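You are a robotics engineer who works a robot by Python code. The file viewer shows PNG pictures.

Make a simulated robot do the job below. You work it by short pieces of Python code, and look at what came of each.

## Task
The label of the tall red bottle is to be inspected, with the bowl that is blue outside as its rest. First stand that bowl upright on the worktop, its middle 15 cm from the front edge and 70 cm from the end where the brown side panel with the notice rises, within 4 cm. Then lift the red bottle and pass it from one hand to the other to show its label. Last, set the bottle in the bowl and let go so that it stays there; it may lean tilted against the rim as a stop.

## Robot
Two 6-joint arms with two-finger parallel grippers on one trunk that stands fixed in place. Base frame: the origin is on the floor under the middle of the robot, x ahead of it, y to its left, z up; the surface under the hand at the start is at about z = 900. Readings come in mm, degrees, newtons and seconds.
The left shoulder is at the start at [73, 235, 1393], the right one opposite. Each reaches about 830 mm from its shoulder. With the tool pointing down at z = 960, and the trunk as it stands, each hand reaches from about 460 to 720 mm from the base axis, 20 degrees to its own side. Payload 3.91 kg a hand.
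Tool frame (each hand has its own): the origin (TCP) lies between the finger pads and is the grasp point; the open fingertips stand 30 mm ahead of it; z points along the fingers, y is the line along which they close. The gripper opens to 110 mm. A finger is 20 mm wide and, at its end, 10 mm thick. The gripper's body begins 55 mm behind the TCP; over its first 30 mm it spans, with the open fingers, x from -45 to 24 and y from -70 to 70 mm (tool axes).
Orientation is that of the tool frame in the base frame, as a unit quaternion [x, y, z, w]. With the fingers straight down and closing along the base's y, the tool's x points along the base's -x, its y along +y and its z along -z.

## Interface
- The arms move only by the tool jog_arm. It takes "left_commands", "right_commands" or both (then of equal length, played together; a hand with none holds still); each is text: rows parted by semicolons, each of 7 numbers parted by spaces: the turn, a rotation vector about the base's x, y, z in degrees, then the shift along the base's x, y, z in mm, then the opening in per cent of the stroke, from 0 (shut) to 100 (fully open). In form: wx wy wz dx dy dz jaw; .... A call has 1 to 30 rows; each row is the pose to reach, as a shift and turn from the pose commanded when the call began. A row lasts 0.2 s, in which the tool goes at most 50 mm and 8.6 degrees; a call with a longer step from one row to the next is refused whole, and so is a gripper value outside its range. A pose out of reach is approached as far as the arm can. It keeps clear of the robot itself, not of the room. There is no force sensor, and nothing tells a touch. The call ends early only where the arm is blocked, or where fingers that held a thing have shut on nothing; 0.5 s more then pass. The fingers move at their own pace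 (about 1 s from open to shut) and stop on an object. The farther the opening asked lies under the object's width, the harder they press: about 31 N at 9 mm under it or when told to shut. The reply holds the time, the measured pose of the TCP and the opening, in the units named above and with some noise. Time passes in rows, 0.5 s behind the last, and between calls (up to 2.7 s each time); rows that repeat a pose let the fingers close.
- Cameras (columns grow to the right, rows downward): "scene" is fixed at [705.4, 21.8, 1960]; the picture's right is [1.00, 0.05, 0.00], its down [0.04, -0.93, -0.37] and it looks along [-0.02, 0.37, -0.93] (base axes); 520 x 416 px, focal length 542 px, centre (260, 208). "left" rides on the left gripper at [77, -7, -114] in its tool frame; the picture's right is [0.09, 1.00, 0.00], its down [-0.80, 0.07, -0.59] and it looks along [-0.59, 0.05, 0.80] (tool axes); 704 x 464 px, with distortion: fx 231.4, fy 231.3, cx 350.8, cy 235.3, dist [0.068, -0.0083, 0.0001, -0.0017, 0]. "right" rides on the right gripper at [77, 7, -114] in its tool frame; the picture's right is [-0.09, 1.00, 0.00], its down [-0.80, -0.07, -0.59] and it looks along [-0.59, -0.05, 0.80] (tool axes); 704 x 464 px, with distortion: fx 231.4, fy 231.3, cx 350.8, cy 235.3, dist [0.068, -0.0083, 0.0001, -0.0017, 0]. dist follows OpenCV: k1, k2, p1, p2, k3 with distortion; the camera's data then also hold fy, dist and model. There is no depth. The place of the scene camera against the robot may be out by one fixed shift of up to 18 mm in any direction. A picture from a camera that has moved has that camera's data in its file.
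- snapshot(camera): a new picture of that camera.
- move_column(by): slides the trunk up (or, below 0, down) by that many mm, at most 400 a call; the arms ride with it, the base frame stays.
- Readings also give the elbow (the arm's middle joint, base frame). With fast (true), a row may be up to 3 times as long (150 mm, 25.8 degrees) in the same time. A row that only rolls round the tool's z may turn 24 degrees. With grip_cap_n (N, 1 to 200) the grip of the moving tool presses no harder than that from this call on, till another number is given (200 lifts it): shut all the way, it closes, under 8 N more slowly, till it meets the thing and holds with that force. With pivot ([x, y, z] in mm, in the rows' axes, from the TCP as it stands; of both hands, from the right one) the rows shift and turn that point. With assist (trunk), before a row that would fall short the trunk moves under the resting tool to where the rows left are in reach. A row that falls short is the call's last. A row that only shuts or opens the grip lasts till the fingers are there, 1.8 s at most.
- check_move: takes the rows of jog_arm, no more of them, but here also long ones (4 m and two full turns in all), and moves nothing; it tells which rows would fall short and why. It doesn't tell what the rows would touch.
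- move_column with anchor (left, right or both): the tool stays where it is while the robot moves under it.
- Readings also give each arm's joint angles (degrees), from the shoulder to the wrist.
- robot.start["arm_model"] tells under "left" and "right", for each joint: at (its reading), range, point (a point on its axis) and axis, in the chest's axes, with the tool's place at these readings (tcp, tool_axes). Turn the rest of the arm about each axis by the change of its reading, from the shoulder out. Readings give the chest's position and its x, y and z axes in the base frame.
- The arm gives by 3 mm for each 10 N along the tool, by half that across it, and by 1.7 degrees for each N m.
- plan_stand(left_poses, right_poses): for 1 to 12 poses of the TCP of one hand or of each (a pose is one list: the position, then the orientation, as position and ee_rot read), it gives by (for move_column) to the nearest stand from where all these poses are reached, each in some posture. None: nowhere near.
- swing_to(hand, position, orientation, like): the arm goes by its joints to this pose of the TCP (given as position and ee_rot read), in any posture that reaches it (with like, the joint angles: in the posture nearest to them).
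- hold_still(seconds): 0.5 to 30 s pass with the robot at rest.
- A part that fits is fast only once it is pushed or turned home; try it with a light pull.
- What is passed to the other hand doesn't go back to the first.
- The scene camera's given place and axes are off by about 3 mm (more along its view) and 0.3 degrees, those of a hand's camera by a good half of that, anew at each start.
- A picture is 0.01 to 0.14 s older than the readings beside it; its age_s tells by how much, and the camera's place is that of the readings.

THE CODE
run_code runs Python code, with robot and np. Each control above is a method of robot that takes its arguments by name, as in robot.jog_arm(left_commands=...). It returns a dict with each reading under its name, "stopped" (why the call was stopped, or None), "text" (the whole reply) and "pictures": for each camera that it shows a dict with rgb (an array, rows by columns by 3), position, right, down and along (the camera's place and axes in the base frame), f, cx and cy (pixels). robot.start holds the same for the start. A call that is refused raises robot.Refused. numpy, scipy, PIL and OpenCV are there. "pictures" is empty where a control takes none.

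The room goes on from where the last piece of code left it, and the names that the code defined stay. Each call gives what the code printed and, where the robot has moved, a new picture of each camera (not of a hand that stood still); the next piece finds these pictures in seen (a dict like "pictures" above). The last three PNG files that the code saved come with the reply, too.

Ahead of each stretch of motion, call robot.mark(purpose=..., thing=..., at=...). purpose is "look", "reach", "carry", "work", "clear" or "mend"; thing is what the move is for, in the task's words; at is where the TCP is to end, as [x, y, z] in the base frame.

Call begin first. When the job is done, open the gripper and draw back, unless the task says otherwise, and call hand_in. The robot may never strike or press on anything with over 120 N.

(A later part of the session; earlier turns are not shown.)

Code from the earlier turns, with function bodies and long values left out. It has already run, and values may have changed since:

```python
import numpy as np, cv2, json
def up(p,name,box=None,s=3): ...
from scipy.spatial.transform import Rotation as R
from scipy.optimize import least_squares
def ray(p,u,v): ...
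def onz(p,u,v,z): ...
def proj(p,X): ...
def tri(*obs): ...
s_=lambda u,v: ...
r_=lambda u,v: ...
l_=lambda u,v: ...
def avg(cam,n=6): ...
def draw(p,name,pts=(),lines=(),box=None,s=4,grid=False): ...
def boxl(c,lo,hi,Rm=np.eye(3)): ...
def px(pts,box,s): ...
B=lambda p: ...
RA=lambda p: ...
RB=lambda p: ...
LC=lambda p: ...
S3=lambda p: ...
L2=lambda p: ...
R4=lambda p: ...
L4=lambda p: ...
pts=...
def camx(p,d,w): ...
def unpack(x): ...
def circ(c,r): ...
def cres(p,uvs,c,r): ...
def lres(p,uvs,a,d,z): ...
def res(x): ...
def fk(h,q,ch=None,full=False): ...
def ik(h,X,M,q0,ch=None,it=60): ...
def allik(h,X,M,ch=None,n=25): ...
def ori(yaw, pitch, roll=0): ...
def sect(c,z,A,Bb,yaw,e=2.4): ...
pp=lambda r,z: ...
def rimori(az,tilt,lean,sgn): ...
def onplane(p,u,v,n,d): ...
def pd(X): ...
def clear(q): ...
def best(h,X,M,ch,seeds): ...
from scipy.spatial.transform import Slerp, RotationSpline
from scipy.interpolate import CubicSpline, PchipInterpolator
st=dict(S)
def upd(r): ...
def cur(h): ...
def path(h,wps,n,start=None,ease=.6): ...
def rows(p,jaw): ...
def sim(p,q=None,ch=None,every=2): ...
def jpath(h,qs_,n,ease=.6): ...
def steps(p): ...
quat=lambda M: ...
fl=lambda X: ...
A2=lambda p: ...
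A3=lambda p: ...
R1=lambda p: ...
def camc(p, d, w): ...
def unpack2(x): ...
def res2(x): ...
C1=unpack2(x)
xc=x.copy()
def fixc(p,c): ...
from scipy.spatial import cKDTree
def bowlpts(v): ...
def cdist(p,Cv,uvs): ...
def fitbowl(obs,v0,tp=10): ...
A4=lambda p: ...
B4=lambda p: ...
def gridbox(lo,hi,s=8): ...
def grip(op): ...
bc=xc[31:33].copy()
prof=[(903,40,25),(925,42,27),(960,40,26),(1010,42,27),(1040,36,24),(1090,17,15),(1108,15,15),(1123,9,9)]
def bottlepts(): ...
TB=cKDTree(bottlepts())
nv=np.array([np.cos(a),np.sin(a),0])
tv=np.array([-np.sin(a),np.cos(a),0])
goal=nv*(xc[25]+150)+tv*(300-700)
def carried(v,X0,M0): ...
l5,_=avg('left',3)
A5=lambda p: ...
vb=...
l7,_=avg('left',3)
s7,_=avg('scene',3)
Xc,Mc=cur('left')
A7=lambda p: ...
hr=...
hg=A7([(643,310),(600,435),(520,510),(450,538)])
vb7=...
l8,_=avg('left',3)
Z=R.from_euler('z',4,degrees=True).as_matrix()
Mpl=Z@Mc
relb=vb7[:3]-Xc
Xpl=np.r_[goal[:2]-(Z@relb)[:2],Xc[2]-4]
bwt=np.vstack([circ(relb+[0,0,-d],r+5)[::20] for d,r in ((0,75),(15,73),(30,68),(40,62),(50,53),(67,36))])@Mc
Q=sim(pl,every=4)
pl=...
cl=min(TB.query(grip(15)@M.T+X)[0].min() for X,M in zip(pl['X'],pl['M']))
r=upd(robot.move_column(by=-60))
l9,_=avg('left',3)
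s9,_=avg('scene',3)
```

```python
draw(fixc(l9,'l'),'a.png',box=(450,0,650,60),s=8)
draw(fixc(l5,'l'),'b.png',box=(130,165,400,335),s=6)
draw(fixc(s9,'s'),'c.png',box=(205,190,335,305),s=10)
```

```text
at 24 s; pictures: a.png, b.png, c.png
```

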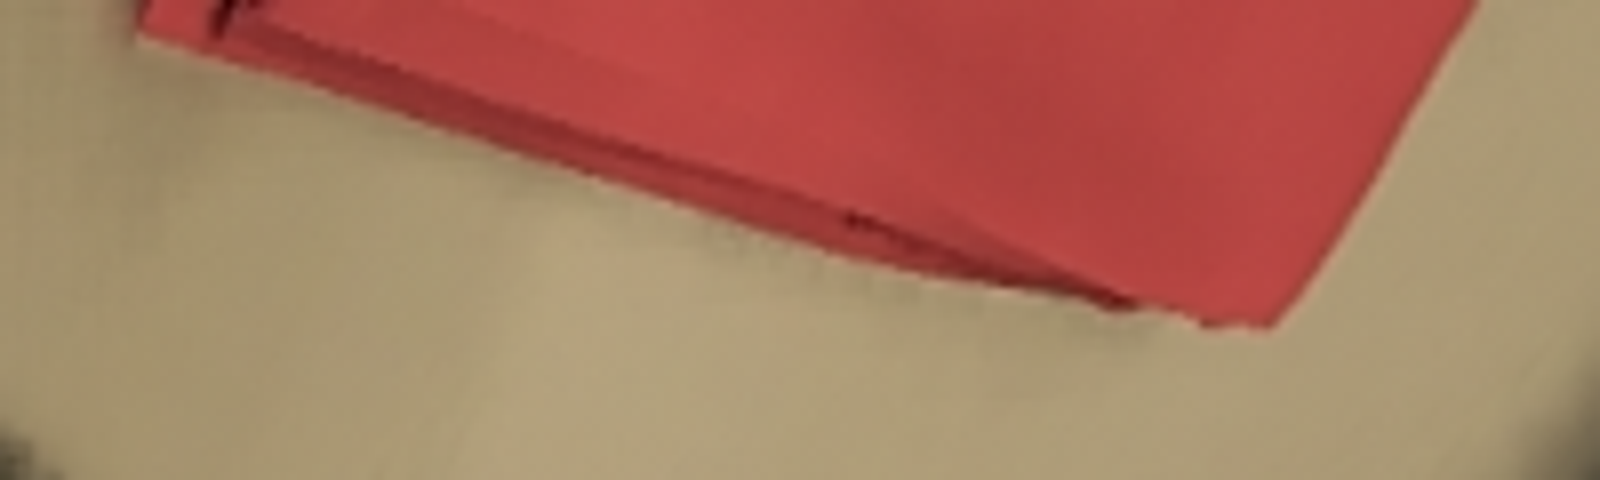

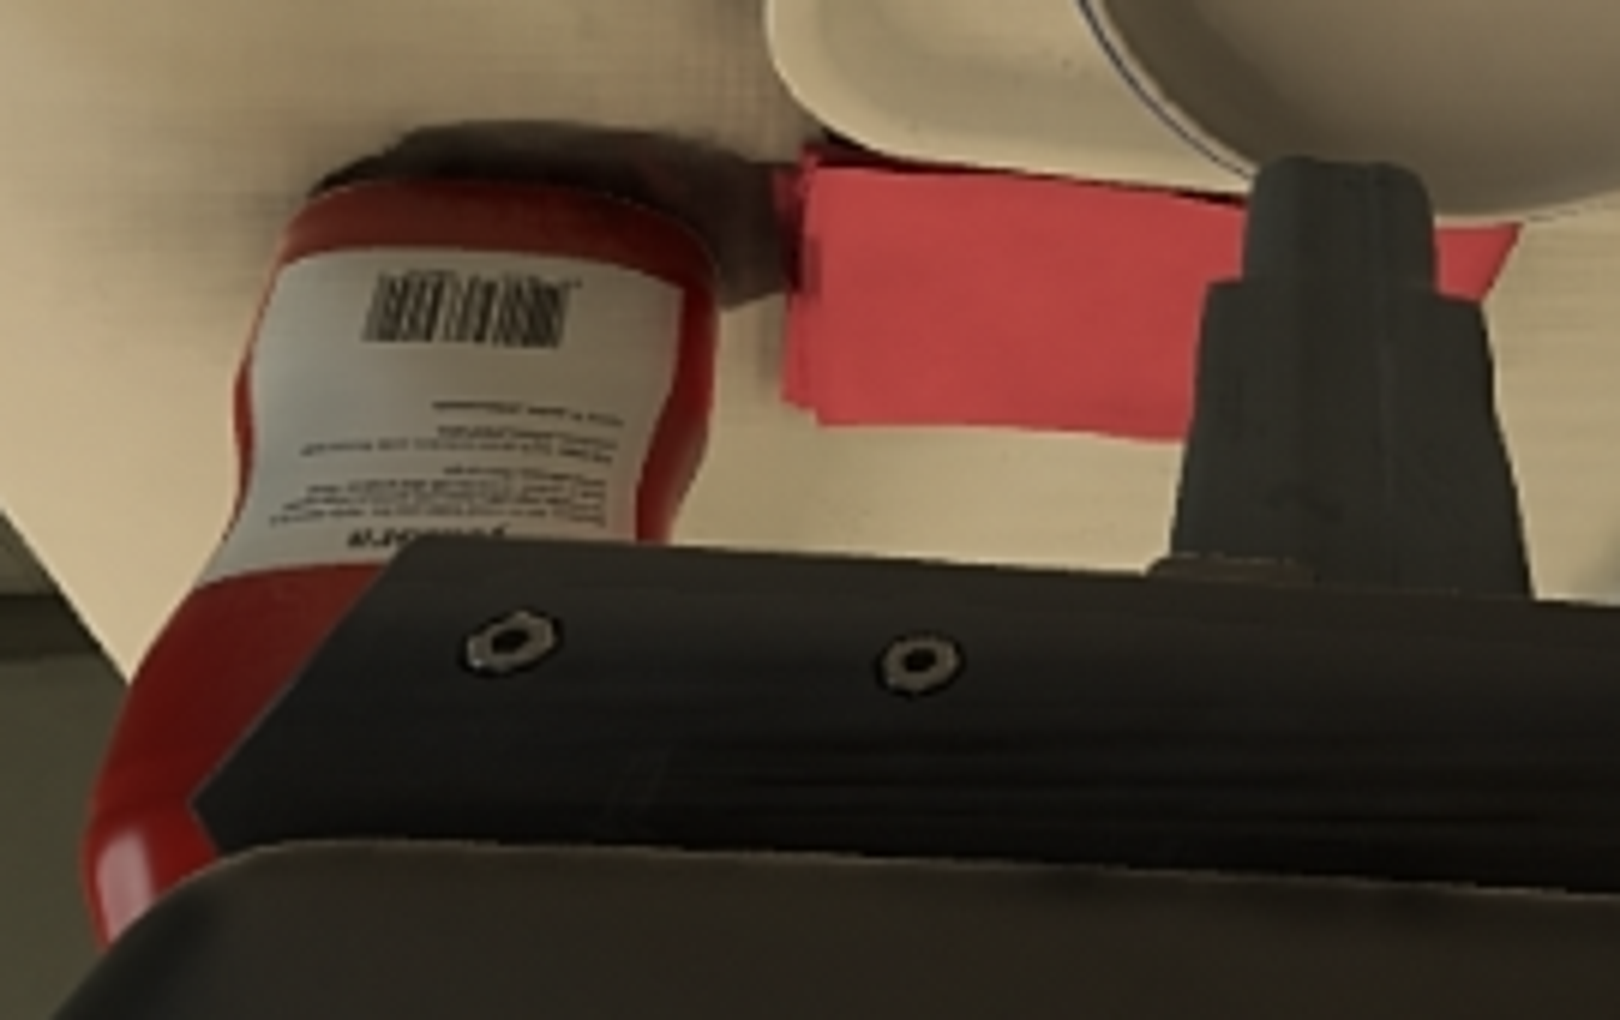

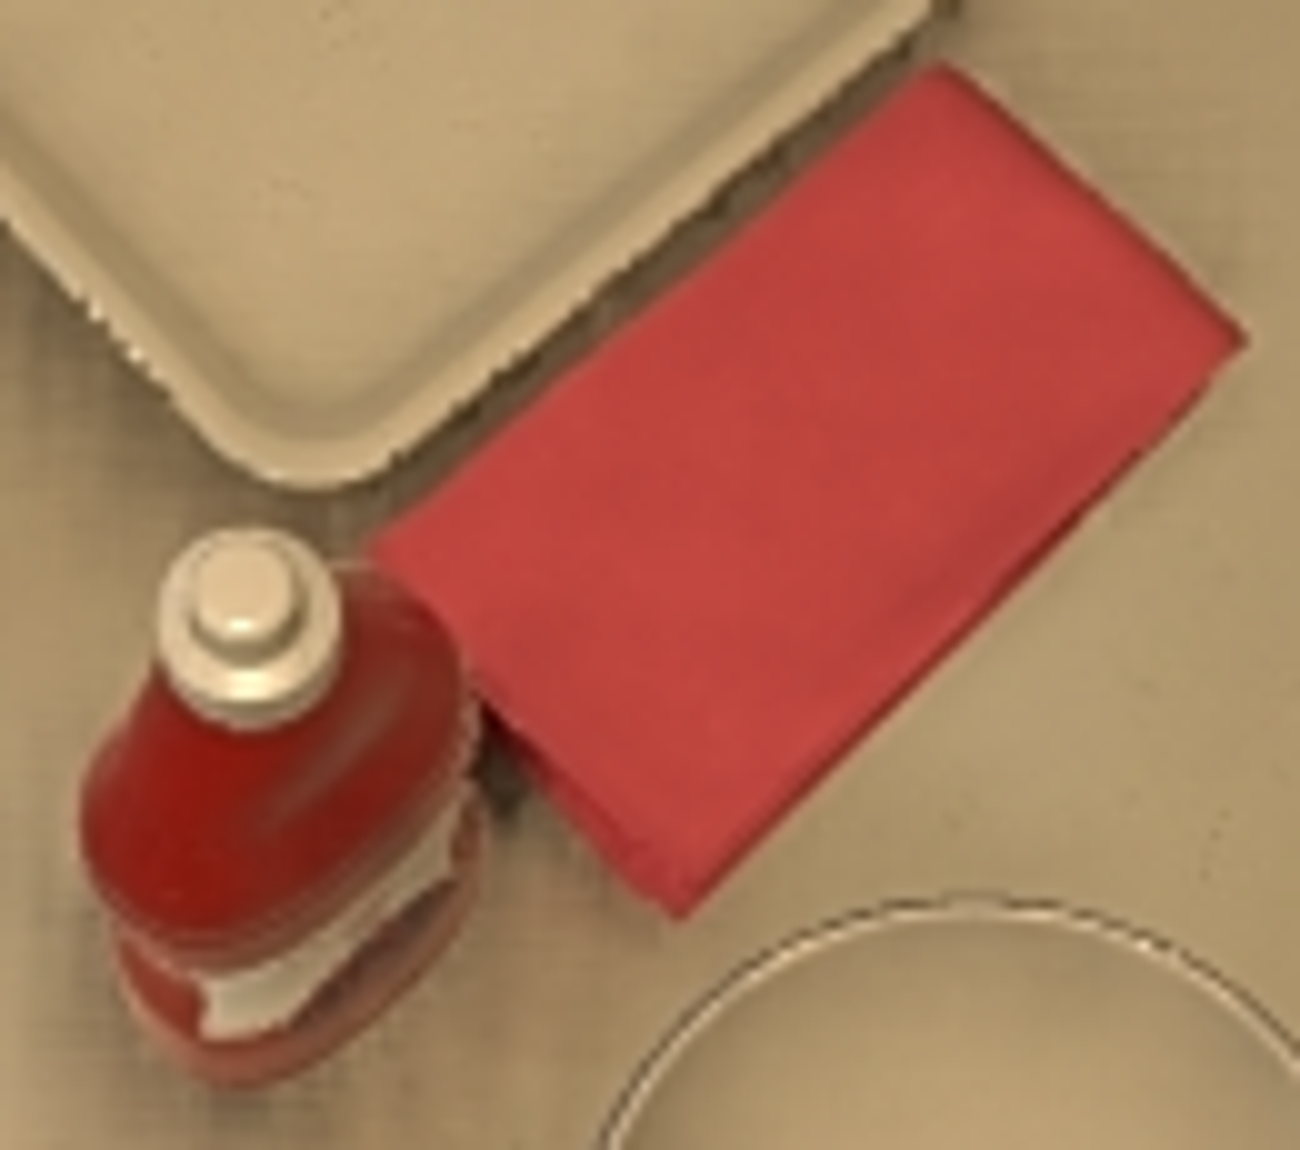

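```python
o=[(fixc(l9,'l'),*px([(138,36)],(450,0),8)[0]),(fixc(l5,'l'),*px([(783,402)],(130,165),6)[0]),(fixc(s9,'s'),*px([(678,924)],(205,190),10)[0]),(C1['r'],*pts['nn']['r'])]
print(tri(*o),tri(*o[:2]),tri(o[0],o[2]))
print(tri((fixc(l9,'l'),*px([(1272,329)],(450,0),8)[0]),(C1['s'],*pts['nf']['s']),(C1['r'],*pts['nf']['r'])))
```

```text
(array([707.2, 281.3, 901.5]), [np.float64(0.6), np.float64(3.9), np.float64(0.9), np.float64(2.5)]) (array([705.5, 280.5, 901.3]), [np.float64(2.2), np.float64(2.2)]) (array([708. , 281.8, 901.4]), [np.float64(0.0), np.float64(0.0)])
(array([821. , 408.5, 911.3]), [np.float64(0.9), np.float64(0.6), np.float64(0.5)])
at 24 s; pictures: none, as the robot has not moved
```

```python
X,M=cur('left')
pl=path('left',[([X[0],X[1]+1,943.5],M)],5,ease=1);steps(pl)
r=upd(robot.jog_arm(left_commands=rows(pl,0)))
l10,_=avg('left',3)
draw(fixc(l10,'l'),'a.png',lines=carried(vb7,Xc,Mc),box=(280,40,640,300),s=3)
```

```text
left max step 6.3 mm 0.0 deg
t: 25.5
left_position: [725.7, 142.1, 945.1]
left_ee_rot: [0.321, 0.916, 0.208, 0.125]
left_opening: 14.6
left_joint angles: [53.8, -5.4, 0.0, 38.3, -21.6, -74.1, -19.3]
left_elbow: [371.4, 162.0, 1138.8]
right_position: [555.5, -86.8, 1175.2]
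right_ee_rot: [-0.335, 0.719, 0.256, 0.552]
right_opening: 110.0
right_joint angles: [21.7, 5.9, 0.0, 119.4, 49.4, -73.3, -25.2]
right_elbow: [234.8, -261.1, 1015.3]
left joints allow a turn about the tool's z of: [150.0, -190.0]
trunk travel left (down, up): [-827.0, 113.0]
chest position: [7.4, -0.8, 1331.9]
chest axes: [[1.0, 0.0, -0.0049], [0.0, 1.0, 0.0004], [0.0049, -0.0004, 1.0]]
at 26 s; pictures: scene, left, a.png
```

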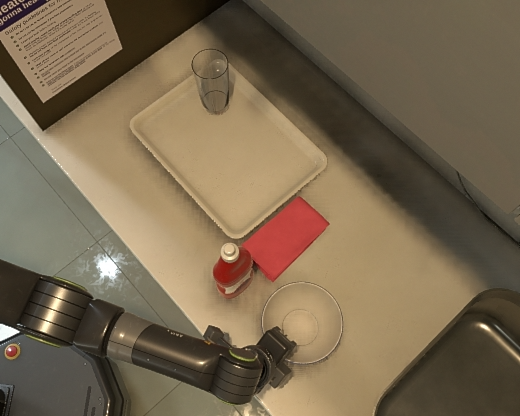

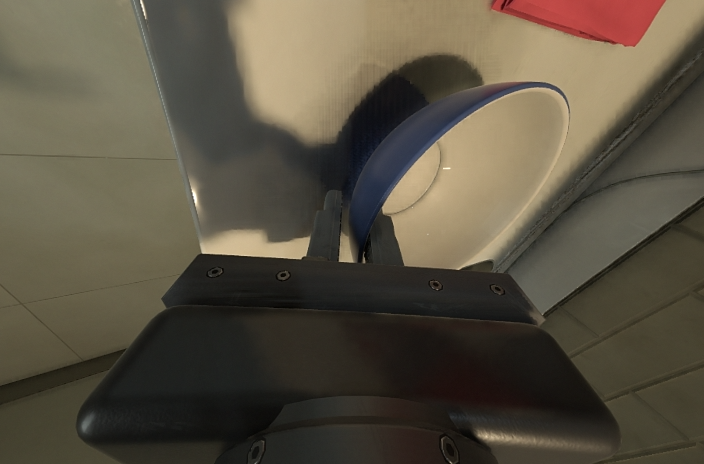

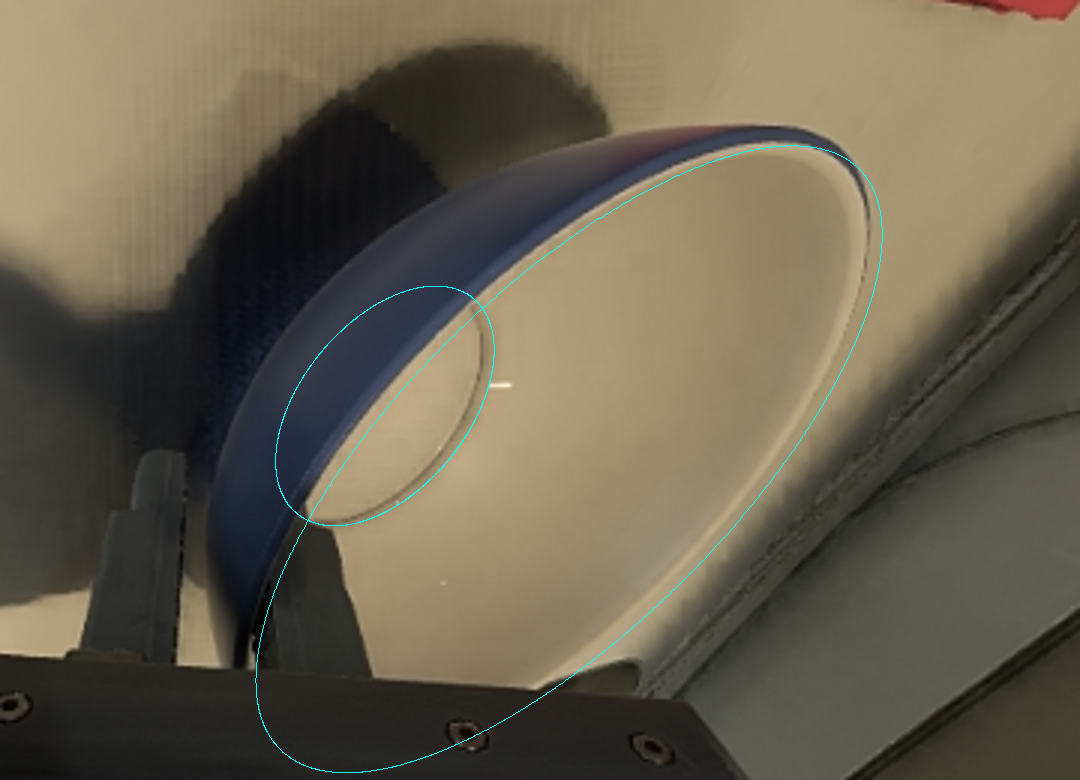

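```python
CH=np.array(st['chest position']);CA=np.array(st['chest axes']).T;OFF=np.array([4,4,-2.])
cap=np.r_[bc,1099.]
def bottle_world(c,yaw):  # c: cap centre
    pf=np.array(prof);return np.vstack([sect(c,z+c[2]-1099,np.interp(z,pf[:,0],pf[:,1]),np.interp(z,pf[:,0],pf[:,2]),yaw)[::30] for z in np.arange(903,1124,5)])
for H,yw in (([700,105,1249],52),):
    H=np.array(H,float);MR=ori(yw,15);XR=H+[0,0,-90]-6*MR[:,2]
    print('right',XR,ik('right',XR-OFF,MR,st['right_joint angles'],it=200))
    TR=cKDTree(grip(100)@MR.T+XR)
    for hd in (-10,5,20,35):
        for p in (35,45,55):
            M0=ori(hd,p);M1=ori(hd+yw-45,p);X0=cap-6*M0[:,2];X1=H-6*M1[:,2]
            q0,e0=ik('left',X0-OFF,M0,st['left_joint angles'],it=200);q1,e1=ik('left',X1-OFF,M1,q0,it=200)
            print(hd,p,q0,round(e0),q1,round(e1),'clear',round(TR.query(grip(60)@M1.T+X1)[0].min()))
for dz in (-110,-130,-160):
  for yw in (38,45,52):
    MR=ori(yw,15);print(dz,yw,ik('right',np.r_[goal[:2],1020]-6*MR[:,2]-OFF,MR,[60,-15,0,40,20,-30,-20],CH+[0,0,dz],200))
```

```text
right [ 696.4  100.4 1160.6] (array([ 44.7, -14.3,   0. ,  74.2,  36.1, -54.6, -39.5]), np.float64(0.0014208715295767488))
-10 35 [ 22.8  22.9   0.  108.7  24.4 -73.9   4.6] 0 [ 52.5  -4.7   0.   97.   -8.3 -93.    8.6] 0 clear 13
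-10 45 [ 28.1  23.1   0.  105.9  25.5 -86.4   4.9] 0 [  58.    -2.2    0.    91.1   -4.  -102.4   10.8] 0 clear 15
-10 55 [ 33.5  22.6   0.  101.3  26.1 -97.4   4.5] 0 [  63.3    0.1    0.    83.5    0.8 -109.8   12.8] 0 clear 15
5 35 [ 23.8  14.5   0.  110.4   4.5 -79.2  14. ] 0 [ 54.2 -10.6   0.   93.  -26.2 -93.5  17.4] 0 clear 2
5 45 [ 29.   16.2   0.  107.4   8.5 -91.   14.5] 0 [  59.6   -6.9    0.    87.6  -19.  -103.5   20. ] 0 clear 13
5 55 [  34.2   17.5    0.   102.5   12.4 -101.    14.9] 0 [  64.8   -3.5    0.    80.6  -10.9 -111.1   23.2] 0 clear 20
20 35 [ 25.8   6.2   0.  108.8 -14.8 -83.2  21.7] 0 [ 57.3 -14.2   0.   85.5 -40.8 -95.3  29. ] 0 clear 1
20 45 [ 30.8   9.3   0.  106.   -8.2 -94.8  22.7] 0 [  62.4  -10.1    0.    81.1  -31.1 -105.1   31.3] 0 clear 7
20 55 [  35.7   12.3    0.   101.4   -1.2 -104.4   24.4] 0 [  67.2   -6.     0.    75.1  -20.5 -112.6   34.7] 0 clear 28
35 35 [ 28.9  -0.2   0.  104.  -32.1 -86.5  31. ] 0 [ 62.2 -15.4   0.   74.8 -50.8 -99.8  42.8] 0 clear 1
35 45 [ 33.5   3.9   0.  101.9 -23.1 -98.1  31.7] 0 [  66.6  -11.5    0.    71.7  -39.3 -108.2   44.6] 0 clear 6
35 55 [  37.9    8.     0.    98.1  -13.4 -107.5   34.1] 0 [  70.7   -7.4    0.    67.2  -26.9 -114.6   47.9] 0 clear 27
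-110 38 (array([ 62.5, -20.6,   0. ,  35. ,  18. , -20.9, -22. ]), np.float64(0.004442246155571833))
-110 45 (array([ 64.5, -18.1,   0. ,  31.7,  40.4, -23.9, -43.2]), np.float64(0.03419195634043832))
-110 52 (array([ 68.5, -15.6,   0. ,  24.2,  61. , -27.7, -62.6]), np.float64(0.006117448034395308))
-130 38 (array([ 62.8, -20.6,   0. ,  38.4,  15.3, -24.4, -18.9]), np.float64(0.0023194672090536676))
-130 45 (array([ 64.6, -18.1,   0. ,  35.5,  35.4, -26.9, -37.6]), np.float64(0.007572764254189463))
-130 52 (array([ 68. , -15.6,   0. ,  29.2,  53.9, -30.2, -54.8]), np.float64(0.01770267135807565))
-160 38 (array([ 64. , -20.5,   0. ,  42.3,  12.8, -29. , -15.5]), np.float64(0.004034293278598183))
-160 45 (array([ 65.6, -18. ,   0. ,  39.6,  30.6, -30.9, -31.6]), np.float64(0.0065267988061759))
-160 52 (array([ 68.4, -15.5,   0. ,  34.3,  47.4, -33.7, -46.9]), np.float64(0.0018742632764575506))
at 26 s; pictures: none, as the robot has not moved
```

```python
GB=[((-27,-72,-125),(27,72,-55)),((-50,-21,-125),(-27,21,-55)),((60,-26,-142),(100,26,-100)),((30,-15,-150),(80,15,-125))]
cyl=np.vstack([circ([0,0,z],43)[::40] for z in np.arange(-235,-124,10)])
def grip(op): return np.vstack([gridbox((-11,op/2,-55),(11,op/2+16,30),5),gridbox((-11,-op/2-16,-55),(11,-op/2,30),5),cyl]+[gridbox(*b) for b in GB])
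X,M=cur('left');s10,_=avg('scene',2);r10,_=avg('right',2)
Ls=sum([boxl(X,lo,hi,M) for lo,hi in GB],[])
draw(fixc(s10,'s'),'a.png',lines=Ls,box=(190,310,310,410),s=8)
draw(fixc(r10,'r'),'b.png',lines=Ls,box=(300,0,500,180),s=5)
H=np.array([700,105,1249.]);yw=52;MR=ori(yw,10);XR=H+[0,0,-90]-6*MR[:,2];TR=cKDTree(grip(90)@MR.T+XR)
for hd in (0,10,20,30):
    for p in (40,46,52):
        M1=ori(hd+yw-45,p);X1=H-6*M1[:,2];d,i=TR.query(grip(55)@M1.T+X1);print(hd,p,round(d.min()),grip(55)[d.argmin()],grip(90)[i[d.argmin()]])
```

```text
0 40 27 [ 11.  -43.5  11.1] [-50. -21. -55.]
0 46 27 [ 11.  -43.5  11.1] [-50. -21. -55.]
0 52 26 [ 11.  -43.5  15.8] [-50. -21. -55.]
10 40 32 [ 11.  -43.5   1.7] [-50. -21. -55.]
10 46 32 [ 11.  -43.5   6.4] [-50. -21. -55.]
10 52 31 [ 11.  -43.5  11.1] [-50. -21. -55.]
20 40 25 [ 100.  -26. -100.] [ -37.2   21.5 -145. ]
20 46 37 [ 11.  -39.5   1.7] [-50. -21. -55.]
20 52 37 [ 11.  -39.5   6.4] [-50. -21. -55.]
30 40 13 [ 100.  -26. -100.] [ -42.3    7.5 -155. ]
30 46 28 [ 100.  -26. -100.] [ -42.3    7.5 -155. ]
30 52 42 [ 11.  -35.5   1.7] [-50. -21. -55.]
at 26 s; pictures: a.png, b.png
```

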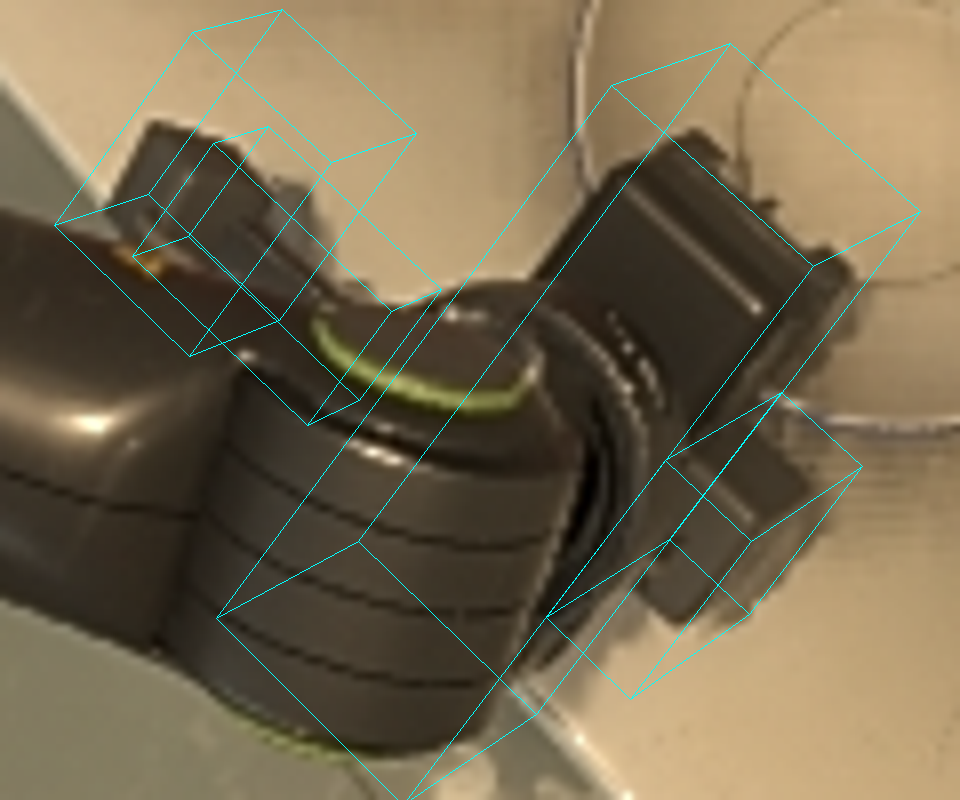

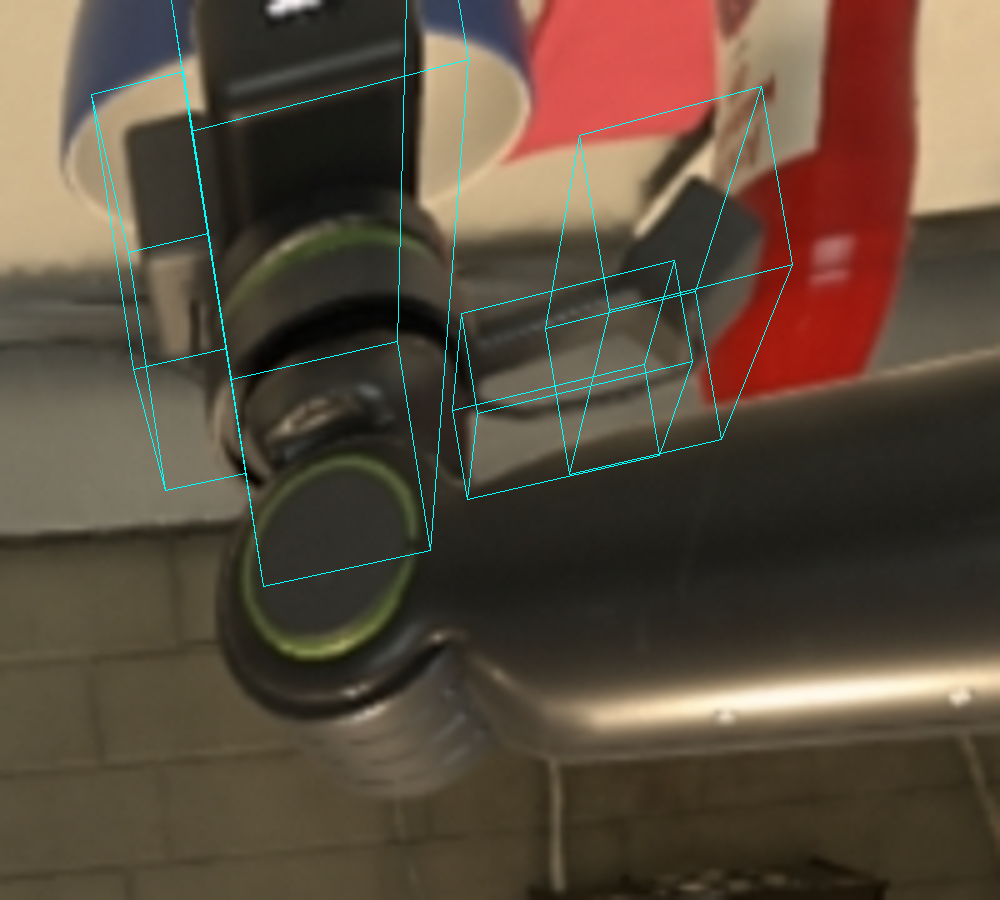

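```python
X,M=cur('left');Mcap=ori(20,46);Xcap=cap-6*Mcap[:,2];Xcp=cap-90*Mcap[:,2]
sl=Slerp([0,1],R.from_matrix([M,Mcap]))
pl=path('left',[(X-35*M[:,2],M),(X-72*M[:,2],M),([665,128,1095],sl(.3).as_matrix()),([600,195,1165],sl(.75).as_matrix()),(Xcp,Mcap)],17,ease=.7);steps(pl);Q=sim(pl,every=3)
Xr,Mr=cur('right');TR=cKDTree(grip(110)@Mr.T+Xr);TW=cKDTree(bwt@M.T+X)
for x,m in zip(pl['X'],pl['M']):
    g=grip(45)@m.T+x;print(x,'bottle %d right %d bowl %d'%(TB.query(g)[0].min(),TR.query(g)[0].min(),TW.query(g)[0].min()))
jw=np.r_[[28]*7,np.linspace(31,58,10)]
print(robot.check_move(left_commands=rows(pl,jw))['text'])
```

```text
left max step 27.9 mm 7.6 deg
2 [707.6 126.1 989.1] [ 50.7  -7.8   0.   52.9 -23.4 -85.3 -23. ] err 0.0 el [ 358.7  148.5 1121.8] panel 489/494
5 [ 679.8  123.4 1062.8] [ 47.9  -9.4   0.   72.9 -24.6 -98.3 -21.5] err 0.0 el [ 345.8  142.3 1109.3] panel 490/499
8 [ 643.2  142.  1127.3] [  44.7   -9.4    0.    92.8  -25.1 -107.   -10.6] err 0.0 el [ 333.5  146.1 1095.3] panel 482/493
11 [ 603.5  189.4 1164.5] [  40.9   -4.6    0.   109.4  -22.  -113.3    0.1] err 0.0 el [ 325.   178.5 1078.8] panel 449/459
14 [ 581.7  237.1 1164.6] [  35.8    2.8    0.   117.9  -15.1 -113.1   13. ] err 0.0 el [ 308.5  228.6 1060.3] panel 396/405
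16 [ 575.3  258.1 1163.7] [  33.8    7.     0.   120.2  -11.2 -112.4   19.1] err 0.0 el [ 301.1  255.5 1055.8] panel 368/376
[721.7 138.8 954.9] bottle 56 right 107 bowl 14
[715.6 133.7 969.7] bottle 64 right 96 bowl 14
[707.6 126.1 989.1] bottle 79 right 83 bowl 19
[ 698.4  120.5 1011.7] bottle 93 right 75 bowl 27
[ 689.2  121.3 1036.6] bottle 100 right 80 bowl 45
[ 679.8  123.4 1062.8] bottle 92 right 86 bowl 68
[ 669.5  126.6 1087. ] bottle 90 right 80 bowl 91
[ 657.3  131.6 1107.1] bottle 90 right 73 bowl 112
[ 643.2  142.  1127.3] bottle 77 right 77 bowl 133
[ 628.7  156.4 1145.2] bottle 64 right 89 bowl 151
[ 615.   172.9 1158.2] bottle 54 right 105 bowl 166
[ 603.5  189.4 1164.5] bottle 47 right 120 bowl 174
[ 594.5  205.2 1165. ] bottle 40 right 133 bowl 177
[ 587.3  221.8 1164.9] bottle 37 right 147 bowl 180
[ 581.7  237.1 1164.6] bottle 37 right 161 bowl 183
[ 577.8  249.6 1164.1] bottle 38 right 173 bowl 185
[ 575.3  258.1 1163.7] bottle 41 right 180 bowl 187
every row is in reach
at 26 s; pictures: scene
```

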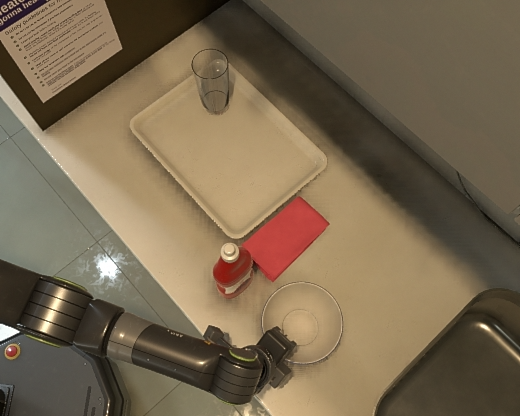

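```python
X,M=cur('left')
pl=path('left',[(X-78*M[:,2],M)],5);steps(pl)
robot.mark(purpose='clear',thing='bowl that is blue outside',at=fl(pl['X'][-1]))
r=upd(robot.jog_arm(left_commands='0 0 0 0 0 0 28;'+rows(pl,28)))
l11,_=avg('left',3);s11,_=avg('scene',3)
vb=np.r_[goal[:2],968,0,0]
draw(fixc(l11,'l'),'a.png',lines=bowlpts(vb),box=(300,0,560,230),s=5)
draw(fixc(s11,'s'),'b.png',lines=bowlpts(vb),box=(200,230,360,380),s=6)
```

```text
left max step 20.1 mm 0.0 deg
t: 28.5
left_position: [694.9, 118.7, 1014.8]
left_ee_rot: [0.321, 0.916, 0.208, 0.124]
left_opening: 30.7
left_joint angles: [49.8, -9.1, 0.0, 59.6, -24.5, -90.8, -25.1]
left_elbow: [352.6, 145.4, 1118.7]
right_position: [555.5, -87.0, 1175.1]
right_ee_rot: [-0.336, 0.719, 0.257, 0.552]
right_opening: 110.0
right_joint angles: [21.8, 5.9, 0.0, 119.3, 49.4, -73.3, -25.3]
right_elbow: [231.6, -264.9, 1015.3]
left joints allow a turn about the tool's z of: [140.0, -190.0]
trunk travel left (down, up): [-827.0, 113.0]
chest position: [6.9, -1.0, 1331.9]
chest axes: [[1.0, 0.0, -0.0045], [0.0, 1.0, 0.0006], [0.0045, -0.0006, 1.0]]
at 29 s; pictures: scene, left, a.png, b.png
```

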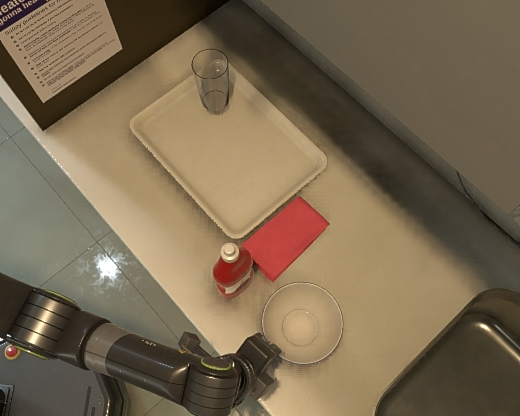

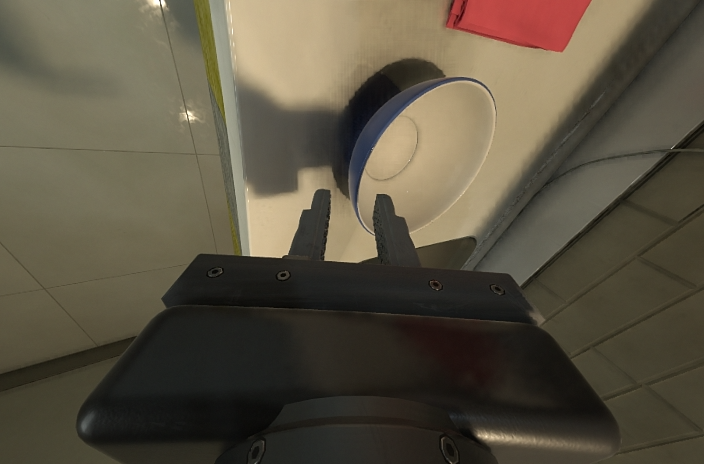

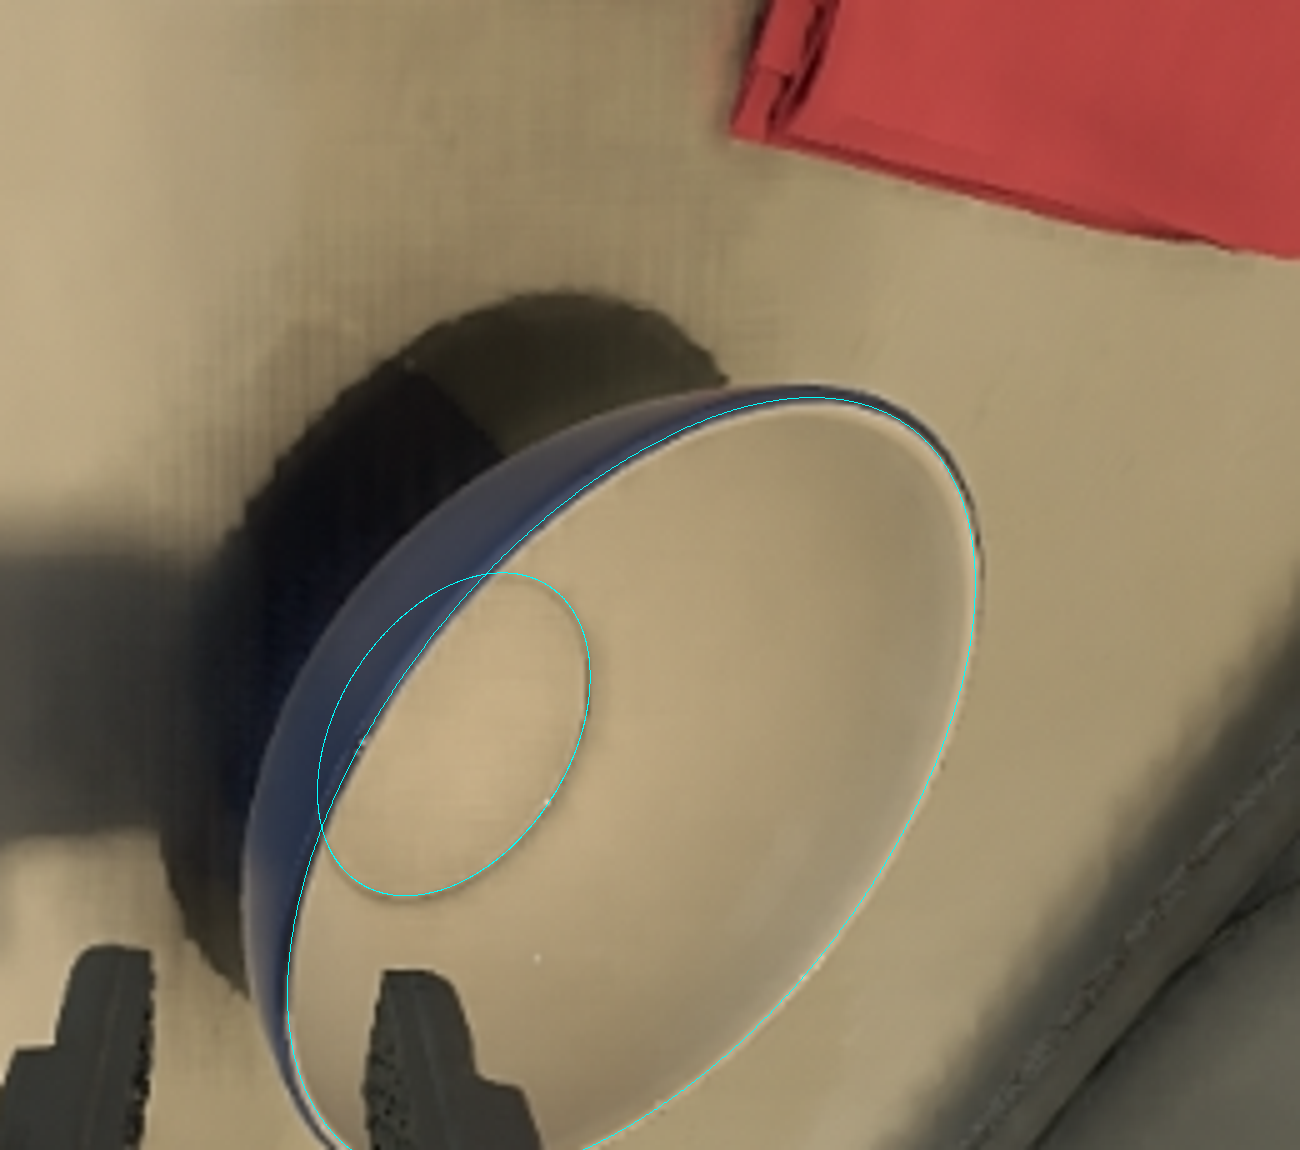

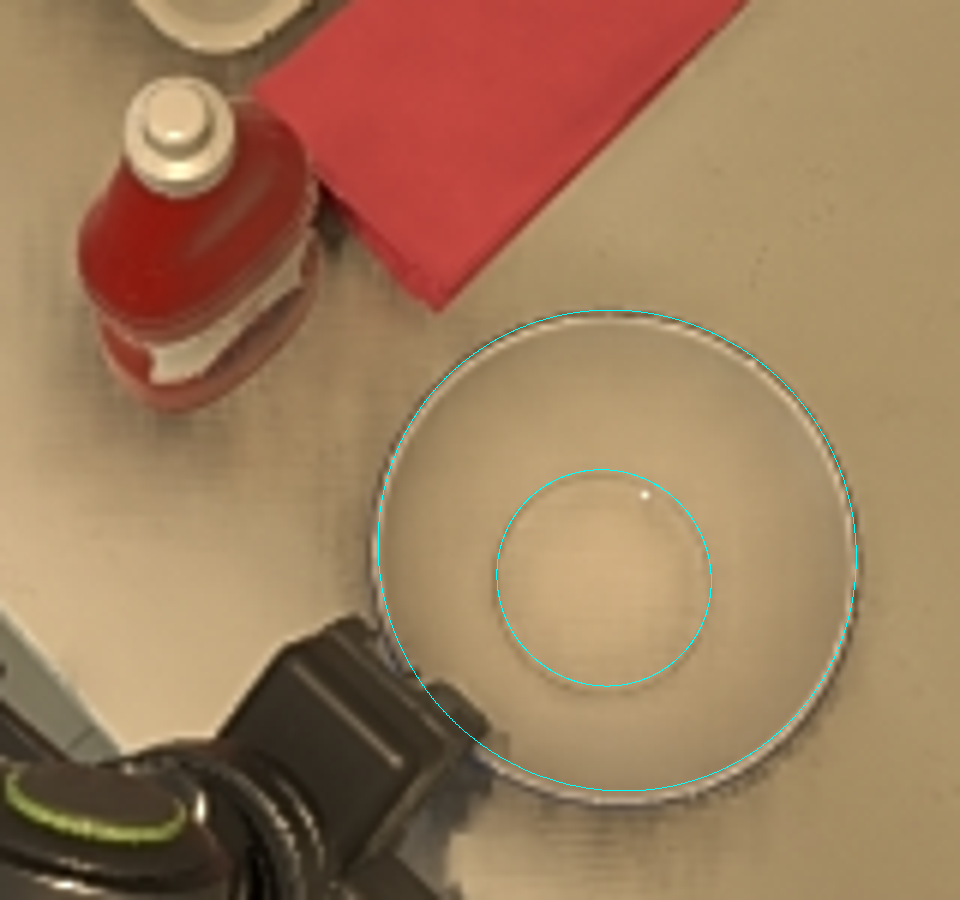

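```python
A11=lambda p:px(p,(300,0),5);B11=lambda p:px(p,(200,230),6)
vb=fitbowl([(fixc(l11,'l'),A11([(290,1000),(325,830),(420,660),(560,515),(700,425),(810,403),(920,440),(977,570),(945,755),(830,950),(660,1110),(325,1120)]),A11([(590,680),(548,803),(480,872),(405,899),(345,874)])),
 (fixc(s11,'s'),B11([(605,316),(752,363),(853,550),(780,735),(620,799),(510,770),(375,550),(440,385)]),B11([(603,474),(497,580),(711,580),(605,691)]))],vb,tp=.3)
print('from front',vb[:3]@nv-xc[25],'from panel',300-vb[:3]@tv)
X,M=cur('left');Xcp=np.array([563,253,1148.])
pl=path('left',[([660,125,1085],sl(.3).as_matrix()),([592,185,1142],sl(.8).as_matrix()),(Xcp,Mcap)],11,ease=.6);steps(pl);Q=sim(pl,every=2)
cl=[(TB.query(grip(60)@m.T+x)[0].min(),TR.query(grip(60)@m.T+x)[0].min()) for x,m in zip(pl['X'],pl['M'])];print(np.min(cl,0))
jw=np.r_[28,28,np.linspace(32,58,9)]
t=robot.check_move(left_commands=rows(pl,jw))['text'];print(t)
if 'every row' in t and np.min(cl)>28:
    robot.mark(purpose='reach',thing='tall red bottle',at=fl(Xcap))
    r=upd(robot.jog_arm(left_commands=rows(pl,jw)))
    l12,_=avg('left',3)
    L=[sect(bc,1010,42,27,45),sect(bc,1091,15.3,15.3,0,2),sect(bc,1107,15.3,15.3,0,2),sect(bc,1122,9,9,0,2)]
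    draw(fixc(l12,'l'),'a.png',lines=L,box=(250,0,460,270),s=4)
```

```text
bowl [764.6 195.8 969.4  -0.    0.1] res [-0.2  0.3 -0.6 -0.3 -0.1 -0.4  0.5 -0.1 -0.3  0.1  0.5  0.1 -0.2 -1.2  0.  -0.4 -0.5 -0.2 -0.3 -0.8 -0.7 -0.4  0.3  1.   0.8  0.3 -0.1 -0.5 -0.2  0.1  0.6]
from front 149.2819778707177 from panel 700.4482008929488
left max step 29.9 mm 7.7 deg
1 [ 681.   120.  1048.2] [ 47.6  -9.8   0.   70.3 -24.8 -96.  -21.5] err 0.0 el [ 343.3  140.5 1107.8] panel 491/499
3 [ 656.8  126.  1088.9] [  44.6  -10.8    0.    84.1  -25.9 -101.6  -14.6] err 0.0 el [ 329.9  137.9 1095.1] panel 489/499
5 [ 625.9  146.3 1121.6] [  40.6  -10.9    0.    98.3  -26.8 -105.6   -6.5] err 0.0 el [ 313.8  141.3 1079.3] panel 481/491
7 [ 594.7  181.5 1141.1] [  36.3   -8.4    0.   110.7  -25.4 -108.2    2.3] err 0.0 el [ 298.8  160.5 1061.7] panel 459/468
9 [ 570.4  232.7 1147.3] [  32.1    0.     0.   119.6  -17.7 -110.2   12.9] err 0.0 el [ 287.4  214.9 1045.7] panel 403/411
10 [ 563.  253. 1148.] [  30.5    4.3    0.   122.   -13.6 -110.6   17.6] err 0.0 el [ 282.3  242.4 1042.2] panel 375/382
[35.6 67. ]
every row is in reach
t: 31.3
left_position: [563.3, 252.2, 1149.2]
left_ee_rot: [-0.161, 0.912, 0.064, 0.371]
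left_opening: 63.4
left_joint angles: [30.6, 4.1, 0.0, 121.9, -13.9, -110.3, 17.5]
left_elbow: [282.2, 243.6, 1043.4]
right_position: [555.9, -87.3, 1174.6]
right_ee_rot: [-0.336, 0.719, 0.256, 0.552]
right_opening: 110.0
right_joint angles: [21.8, 5.9, 0.0, 119.1, 49.4, -73.3, -25.3]
right_elbow: [230.8, -263.5, 1015.3]
left joints allow a turn about the tool's z of: [190.0, -150.0]
trunk travel left (down, up): [-827.0, 113.0]
chest position: [5.0, -0.2, 1331.7]
chest axes: [[1.0, 0.0, -0.004], [0.0, 1.0, 0.0002], [0.004, -0.0002, 1.0]]
at 31 s; pictures: scene, left, a.png
```

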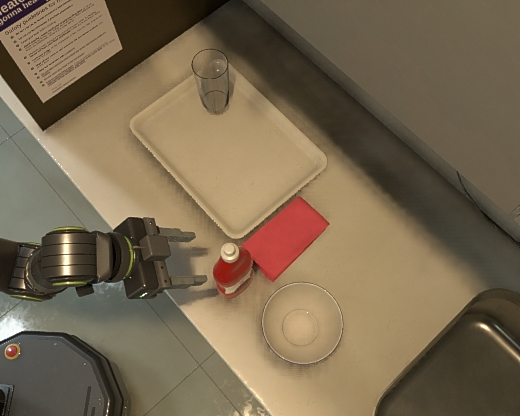

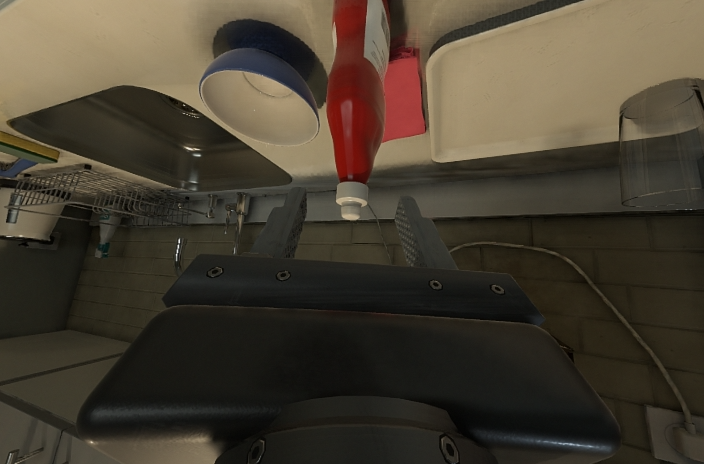

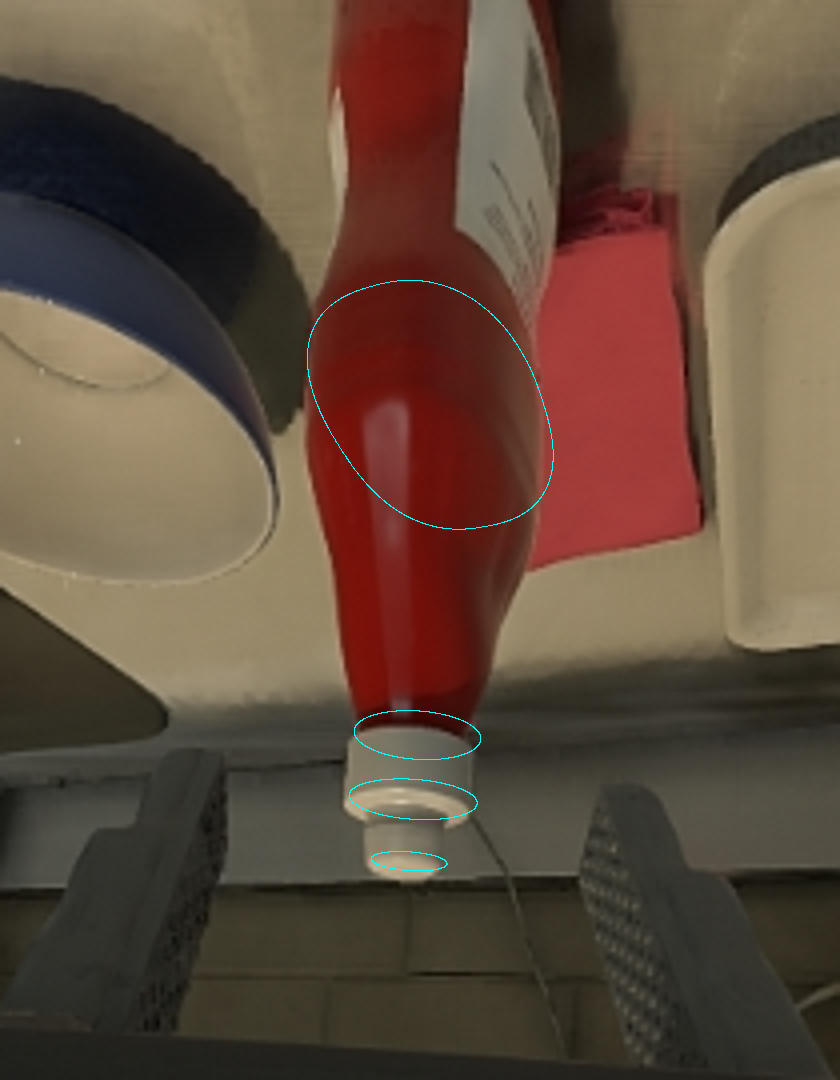

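```python
A12=lambda p:px(p,(250,0),4)
sils=[(fixc(l12,'l'),A12([(337,10),(329,120),(334,200),(328,260),(310,340),(305,420),(322,530),(340,640),(356,715),(552,20),(561,130),(556,230),(542,320),(542,430),(535,530),(515,595),(492,660),(472,730)])),
 (fixc(l5,'l'),px([(310,200),(400,178),(520,180),(640,197),(700,240),(718,300),(712,420),(675,520),(275,260),(236,390),(238,480),(200,580),(140,670),(95,790),(83,860),(100,935)],(130,165),6)),
 (C1['r'],RB([(250,140),(160,195),(108,290),(150,385),(230,480),(380,183),(470,240),(600,290),(720,385),(850,545),(290,545),(400,655),(550,742),(650,770)])),
 (C1['s'],px([(80,820),(120,720),(115,930),(140,1020),(230,1088),(330,1050),(430,965),(480,860),(472,700),(430,598),(360,565)],(205,190),10)),
 (C1['r1'],R1([(255,20),(247,170),(275,330),(300,490),(605,10),(560,130),(515,290),(462,450)]))]
ZK=np.array([902,910,925,945,965,985,1005,1025,1045,1065,1094.]);zz=np.arange(902,1094.1,2)
RP=np.array([[onz(p,*u,z)[:2] for z in zz] for p,U in sils for u in U])
def bres(v):
    y=np.radians(v[2]);e=v[3];A=PchipInterpolator(ZK,v[4:15])(zz);Bb=PchipInterpolator(ZK,v[15:26])(zz)
    d=RP-v[:2];u=np.abs(d@[np.cos(y),np.sin(y)]);w=np.abs(d@[-np.sin(y),np.cos(y)])
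    g=((u/A)**e+(w/Bb)**e)**(1/e);gr=np.hypot((u/A)**(e-1)/A,(w/Bb)**(e-1)/Bb)*g**(1-e)
    return np.r_[((g-1)/gr).min(1),.08*np.diff(v[4:15],2),.15*np.diff(v[15:26],2),(e-2.3)*2,(v[14]-14),(v[25]-14)]
s=least_squares(bres,np.r_[bc,45,2.3,[37,41,42,40,36,37,41,41,35,25,14],[22,25,26,26,25,25,26,26,23,19,14]]);vB=s.x
print(vB[:4]);print(np.c_[ZK,vB[4:15],vB[15:]]);print(s.fun[:len(RP)])
print(tri((fixc(l12,'l'),*A12([(404,868)])[0]),(C1['s'],*pts['cap']['s']),(C1['r'],*pts['cap']['r']),(C1['r1'],*pts['cap']['r1'])))
print(tri((fixc(l12,'l'),*A12([(404,868)])[0]),(C1['s'],*pts['cap']['s'])))
```

```text
[633.5 278.2  45.8   2.6]
[[ 902.    36.8   24.3]
 [ 910.    38.3   24.6]
 [ 925.    39.2   24.7]
 [ 945.    38.3   24.9]
 [ 965.    33.9   23.8]
 [ 985.    35.8   22.8]
 [1005.    39.3   24.6]
 [1025.    39.6   24.2]
 [1045.    32.4   20.8]
 [1065.    20.9   17.7]
 [1094.    13.6   12.9]]
[-0.2  0.3 -0.1 -0.   0.2  0.2  0.4  0.8 -0.8 -0.9  0.3  0.2 -0.2 -0.4 -0.4 -0.3 -0.3 -0.6  1.1  0.7  1.4  2.5 -0.2 -0.4 -0.4 -0.8  0.8  0.7  0.8  0.   0.3
  0.3 -0.1 -0.  -0.2 -0.9 -0.5 -1.8 -0.7 -0.2 -0.5 -0.3  0.5 -0.5  0.8  1.   0.5  0.3 -1.2 -0.2 -0.7 -0.1  0.2 -1.3 -0.5 -0.  -0.5  0.6  0.3  0.2  0.6  0.6
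  0.1 -0.3 -0.9  0.2 -0.8]
(array([ 634. ,  279. , 1123.5]), [np.float64(0.7), np.float64(0.7), np.float64(0.2), np.float64(0.4)])
(array([ 634.1,  279. , 1124. ]), [np.float64(0.6), np.float64(0.6)])
at 31 s; pictures: none, as the robot has not moved
```

```python
bc=np.array([633.8,278.6]);cap=np.r_[bc,1101.5];Xcap=cap-5*Mcap[:,2]
pl=path('left',[(cap-45*Mcap[:,2],Mcap),(Xcap,Mcap)],5);steps(pl)
robot.mark(purpose='reach',thing='tall red bottle',at=fl(Xcap))
rw=rows(pl,58);last=rw.split(';')[-1].rsplit(' ',1)[0]
r=upd(robot.jog_arm(left_commands=rw+';'+last+' 0;'+last+' 0'))
l13,_=avg('left',3);s13,_=avg('scene',3);r13,_=avg('right',3)
def botlines(c,Mb=np.eye(3)): # c: cap middle; Mb: turn from the way it stood
    o=[sect([0,0],z-1101.5,a,b,vB[2],vB[3]) for z,a,b in list(zip(ZK,vB[4:15],vB[15:]))[::2]]+[circ([0,0,z-1101.5],r) for z,r in((1094,15.3),(1109.5,15.3),(1124,9))]
    return [k@Mb.T+c for k in o]
draw(fixc(l13,'l'),'a.png',lines=botlines(cap),box=(250,0,460,290),s=3)
draw(fixc(r13,'r'),'b.png',lines=botlines(cap),box=(400,0,600,200),s=4)
draw(fixc(s13,'s'),'c.png',lines=botlines(cap),box=(150,215,280,315),s=6)
```

```text
left max step 21.1 mm 0.1 deg
t: 34.2
left_position: [633.3, 277.7, 1102.2]
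left_ee_rot: [-0.16, 0.914, 0.066, 0.367]
left_opening: 30.2
left_joint angles: [31.6, 9.6, 0.0, 104.8, -7.8, -95.5, 22.7]
left_elbow: [288.3, 277.7, 1048.3]
right_position: [555.6, -87.2, 1176.3]
right_ee_rot: [-0.335, 0.719, 0.255, 0.552]
right_opening: 110.0
right_joint angles: [21.8, 5.9, 0.0, 119.2, 49.4, -73.3, -25.3]
right_elbow: [233.7, -260.2, 1016.4]
left joints allow a turn about the tool's z of: [190.0, -150.0]
trunk travel left (down, up): [-827.0, 113.0]
chest position: [4.5, 0.6, 1332.6]
chest axes: [[1.0, 0.0, -0.004], [0.0, 1.0, -0.0002], [0.004, 0.0002, 1.0]]
at 34 s; pictures: scene, left, a.png, b.png, c.png
```

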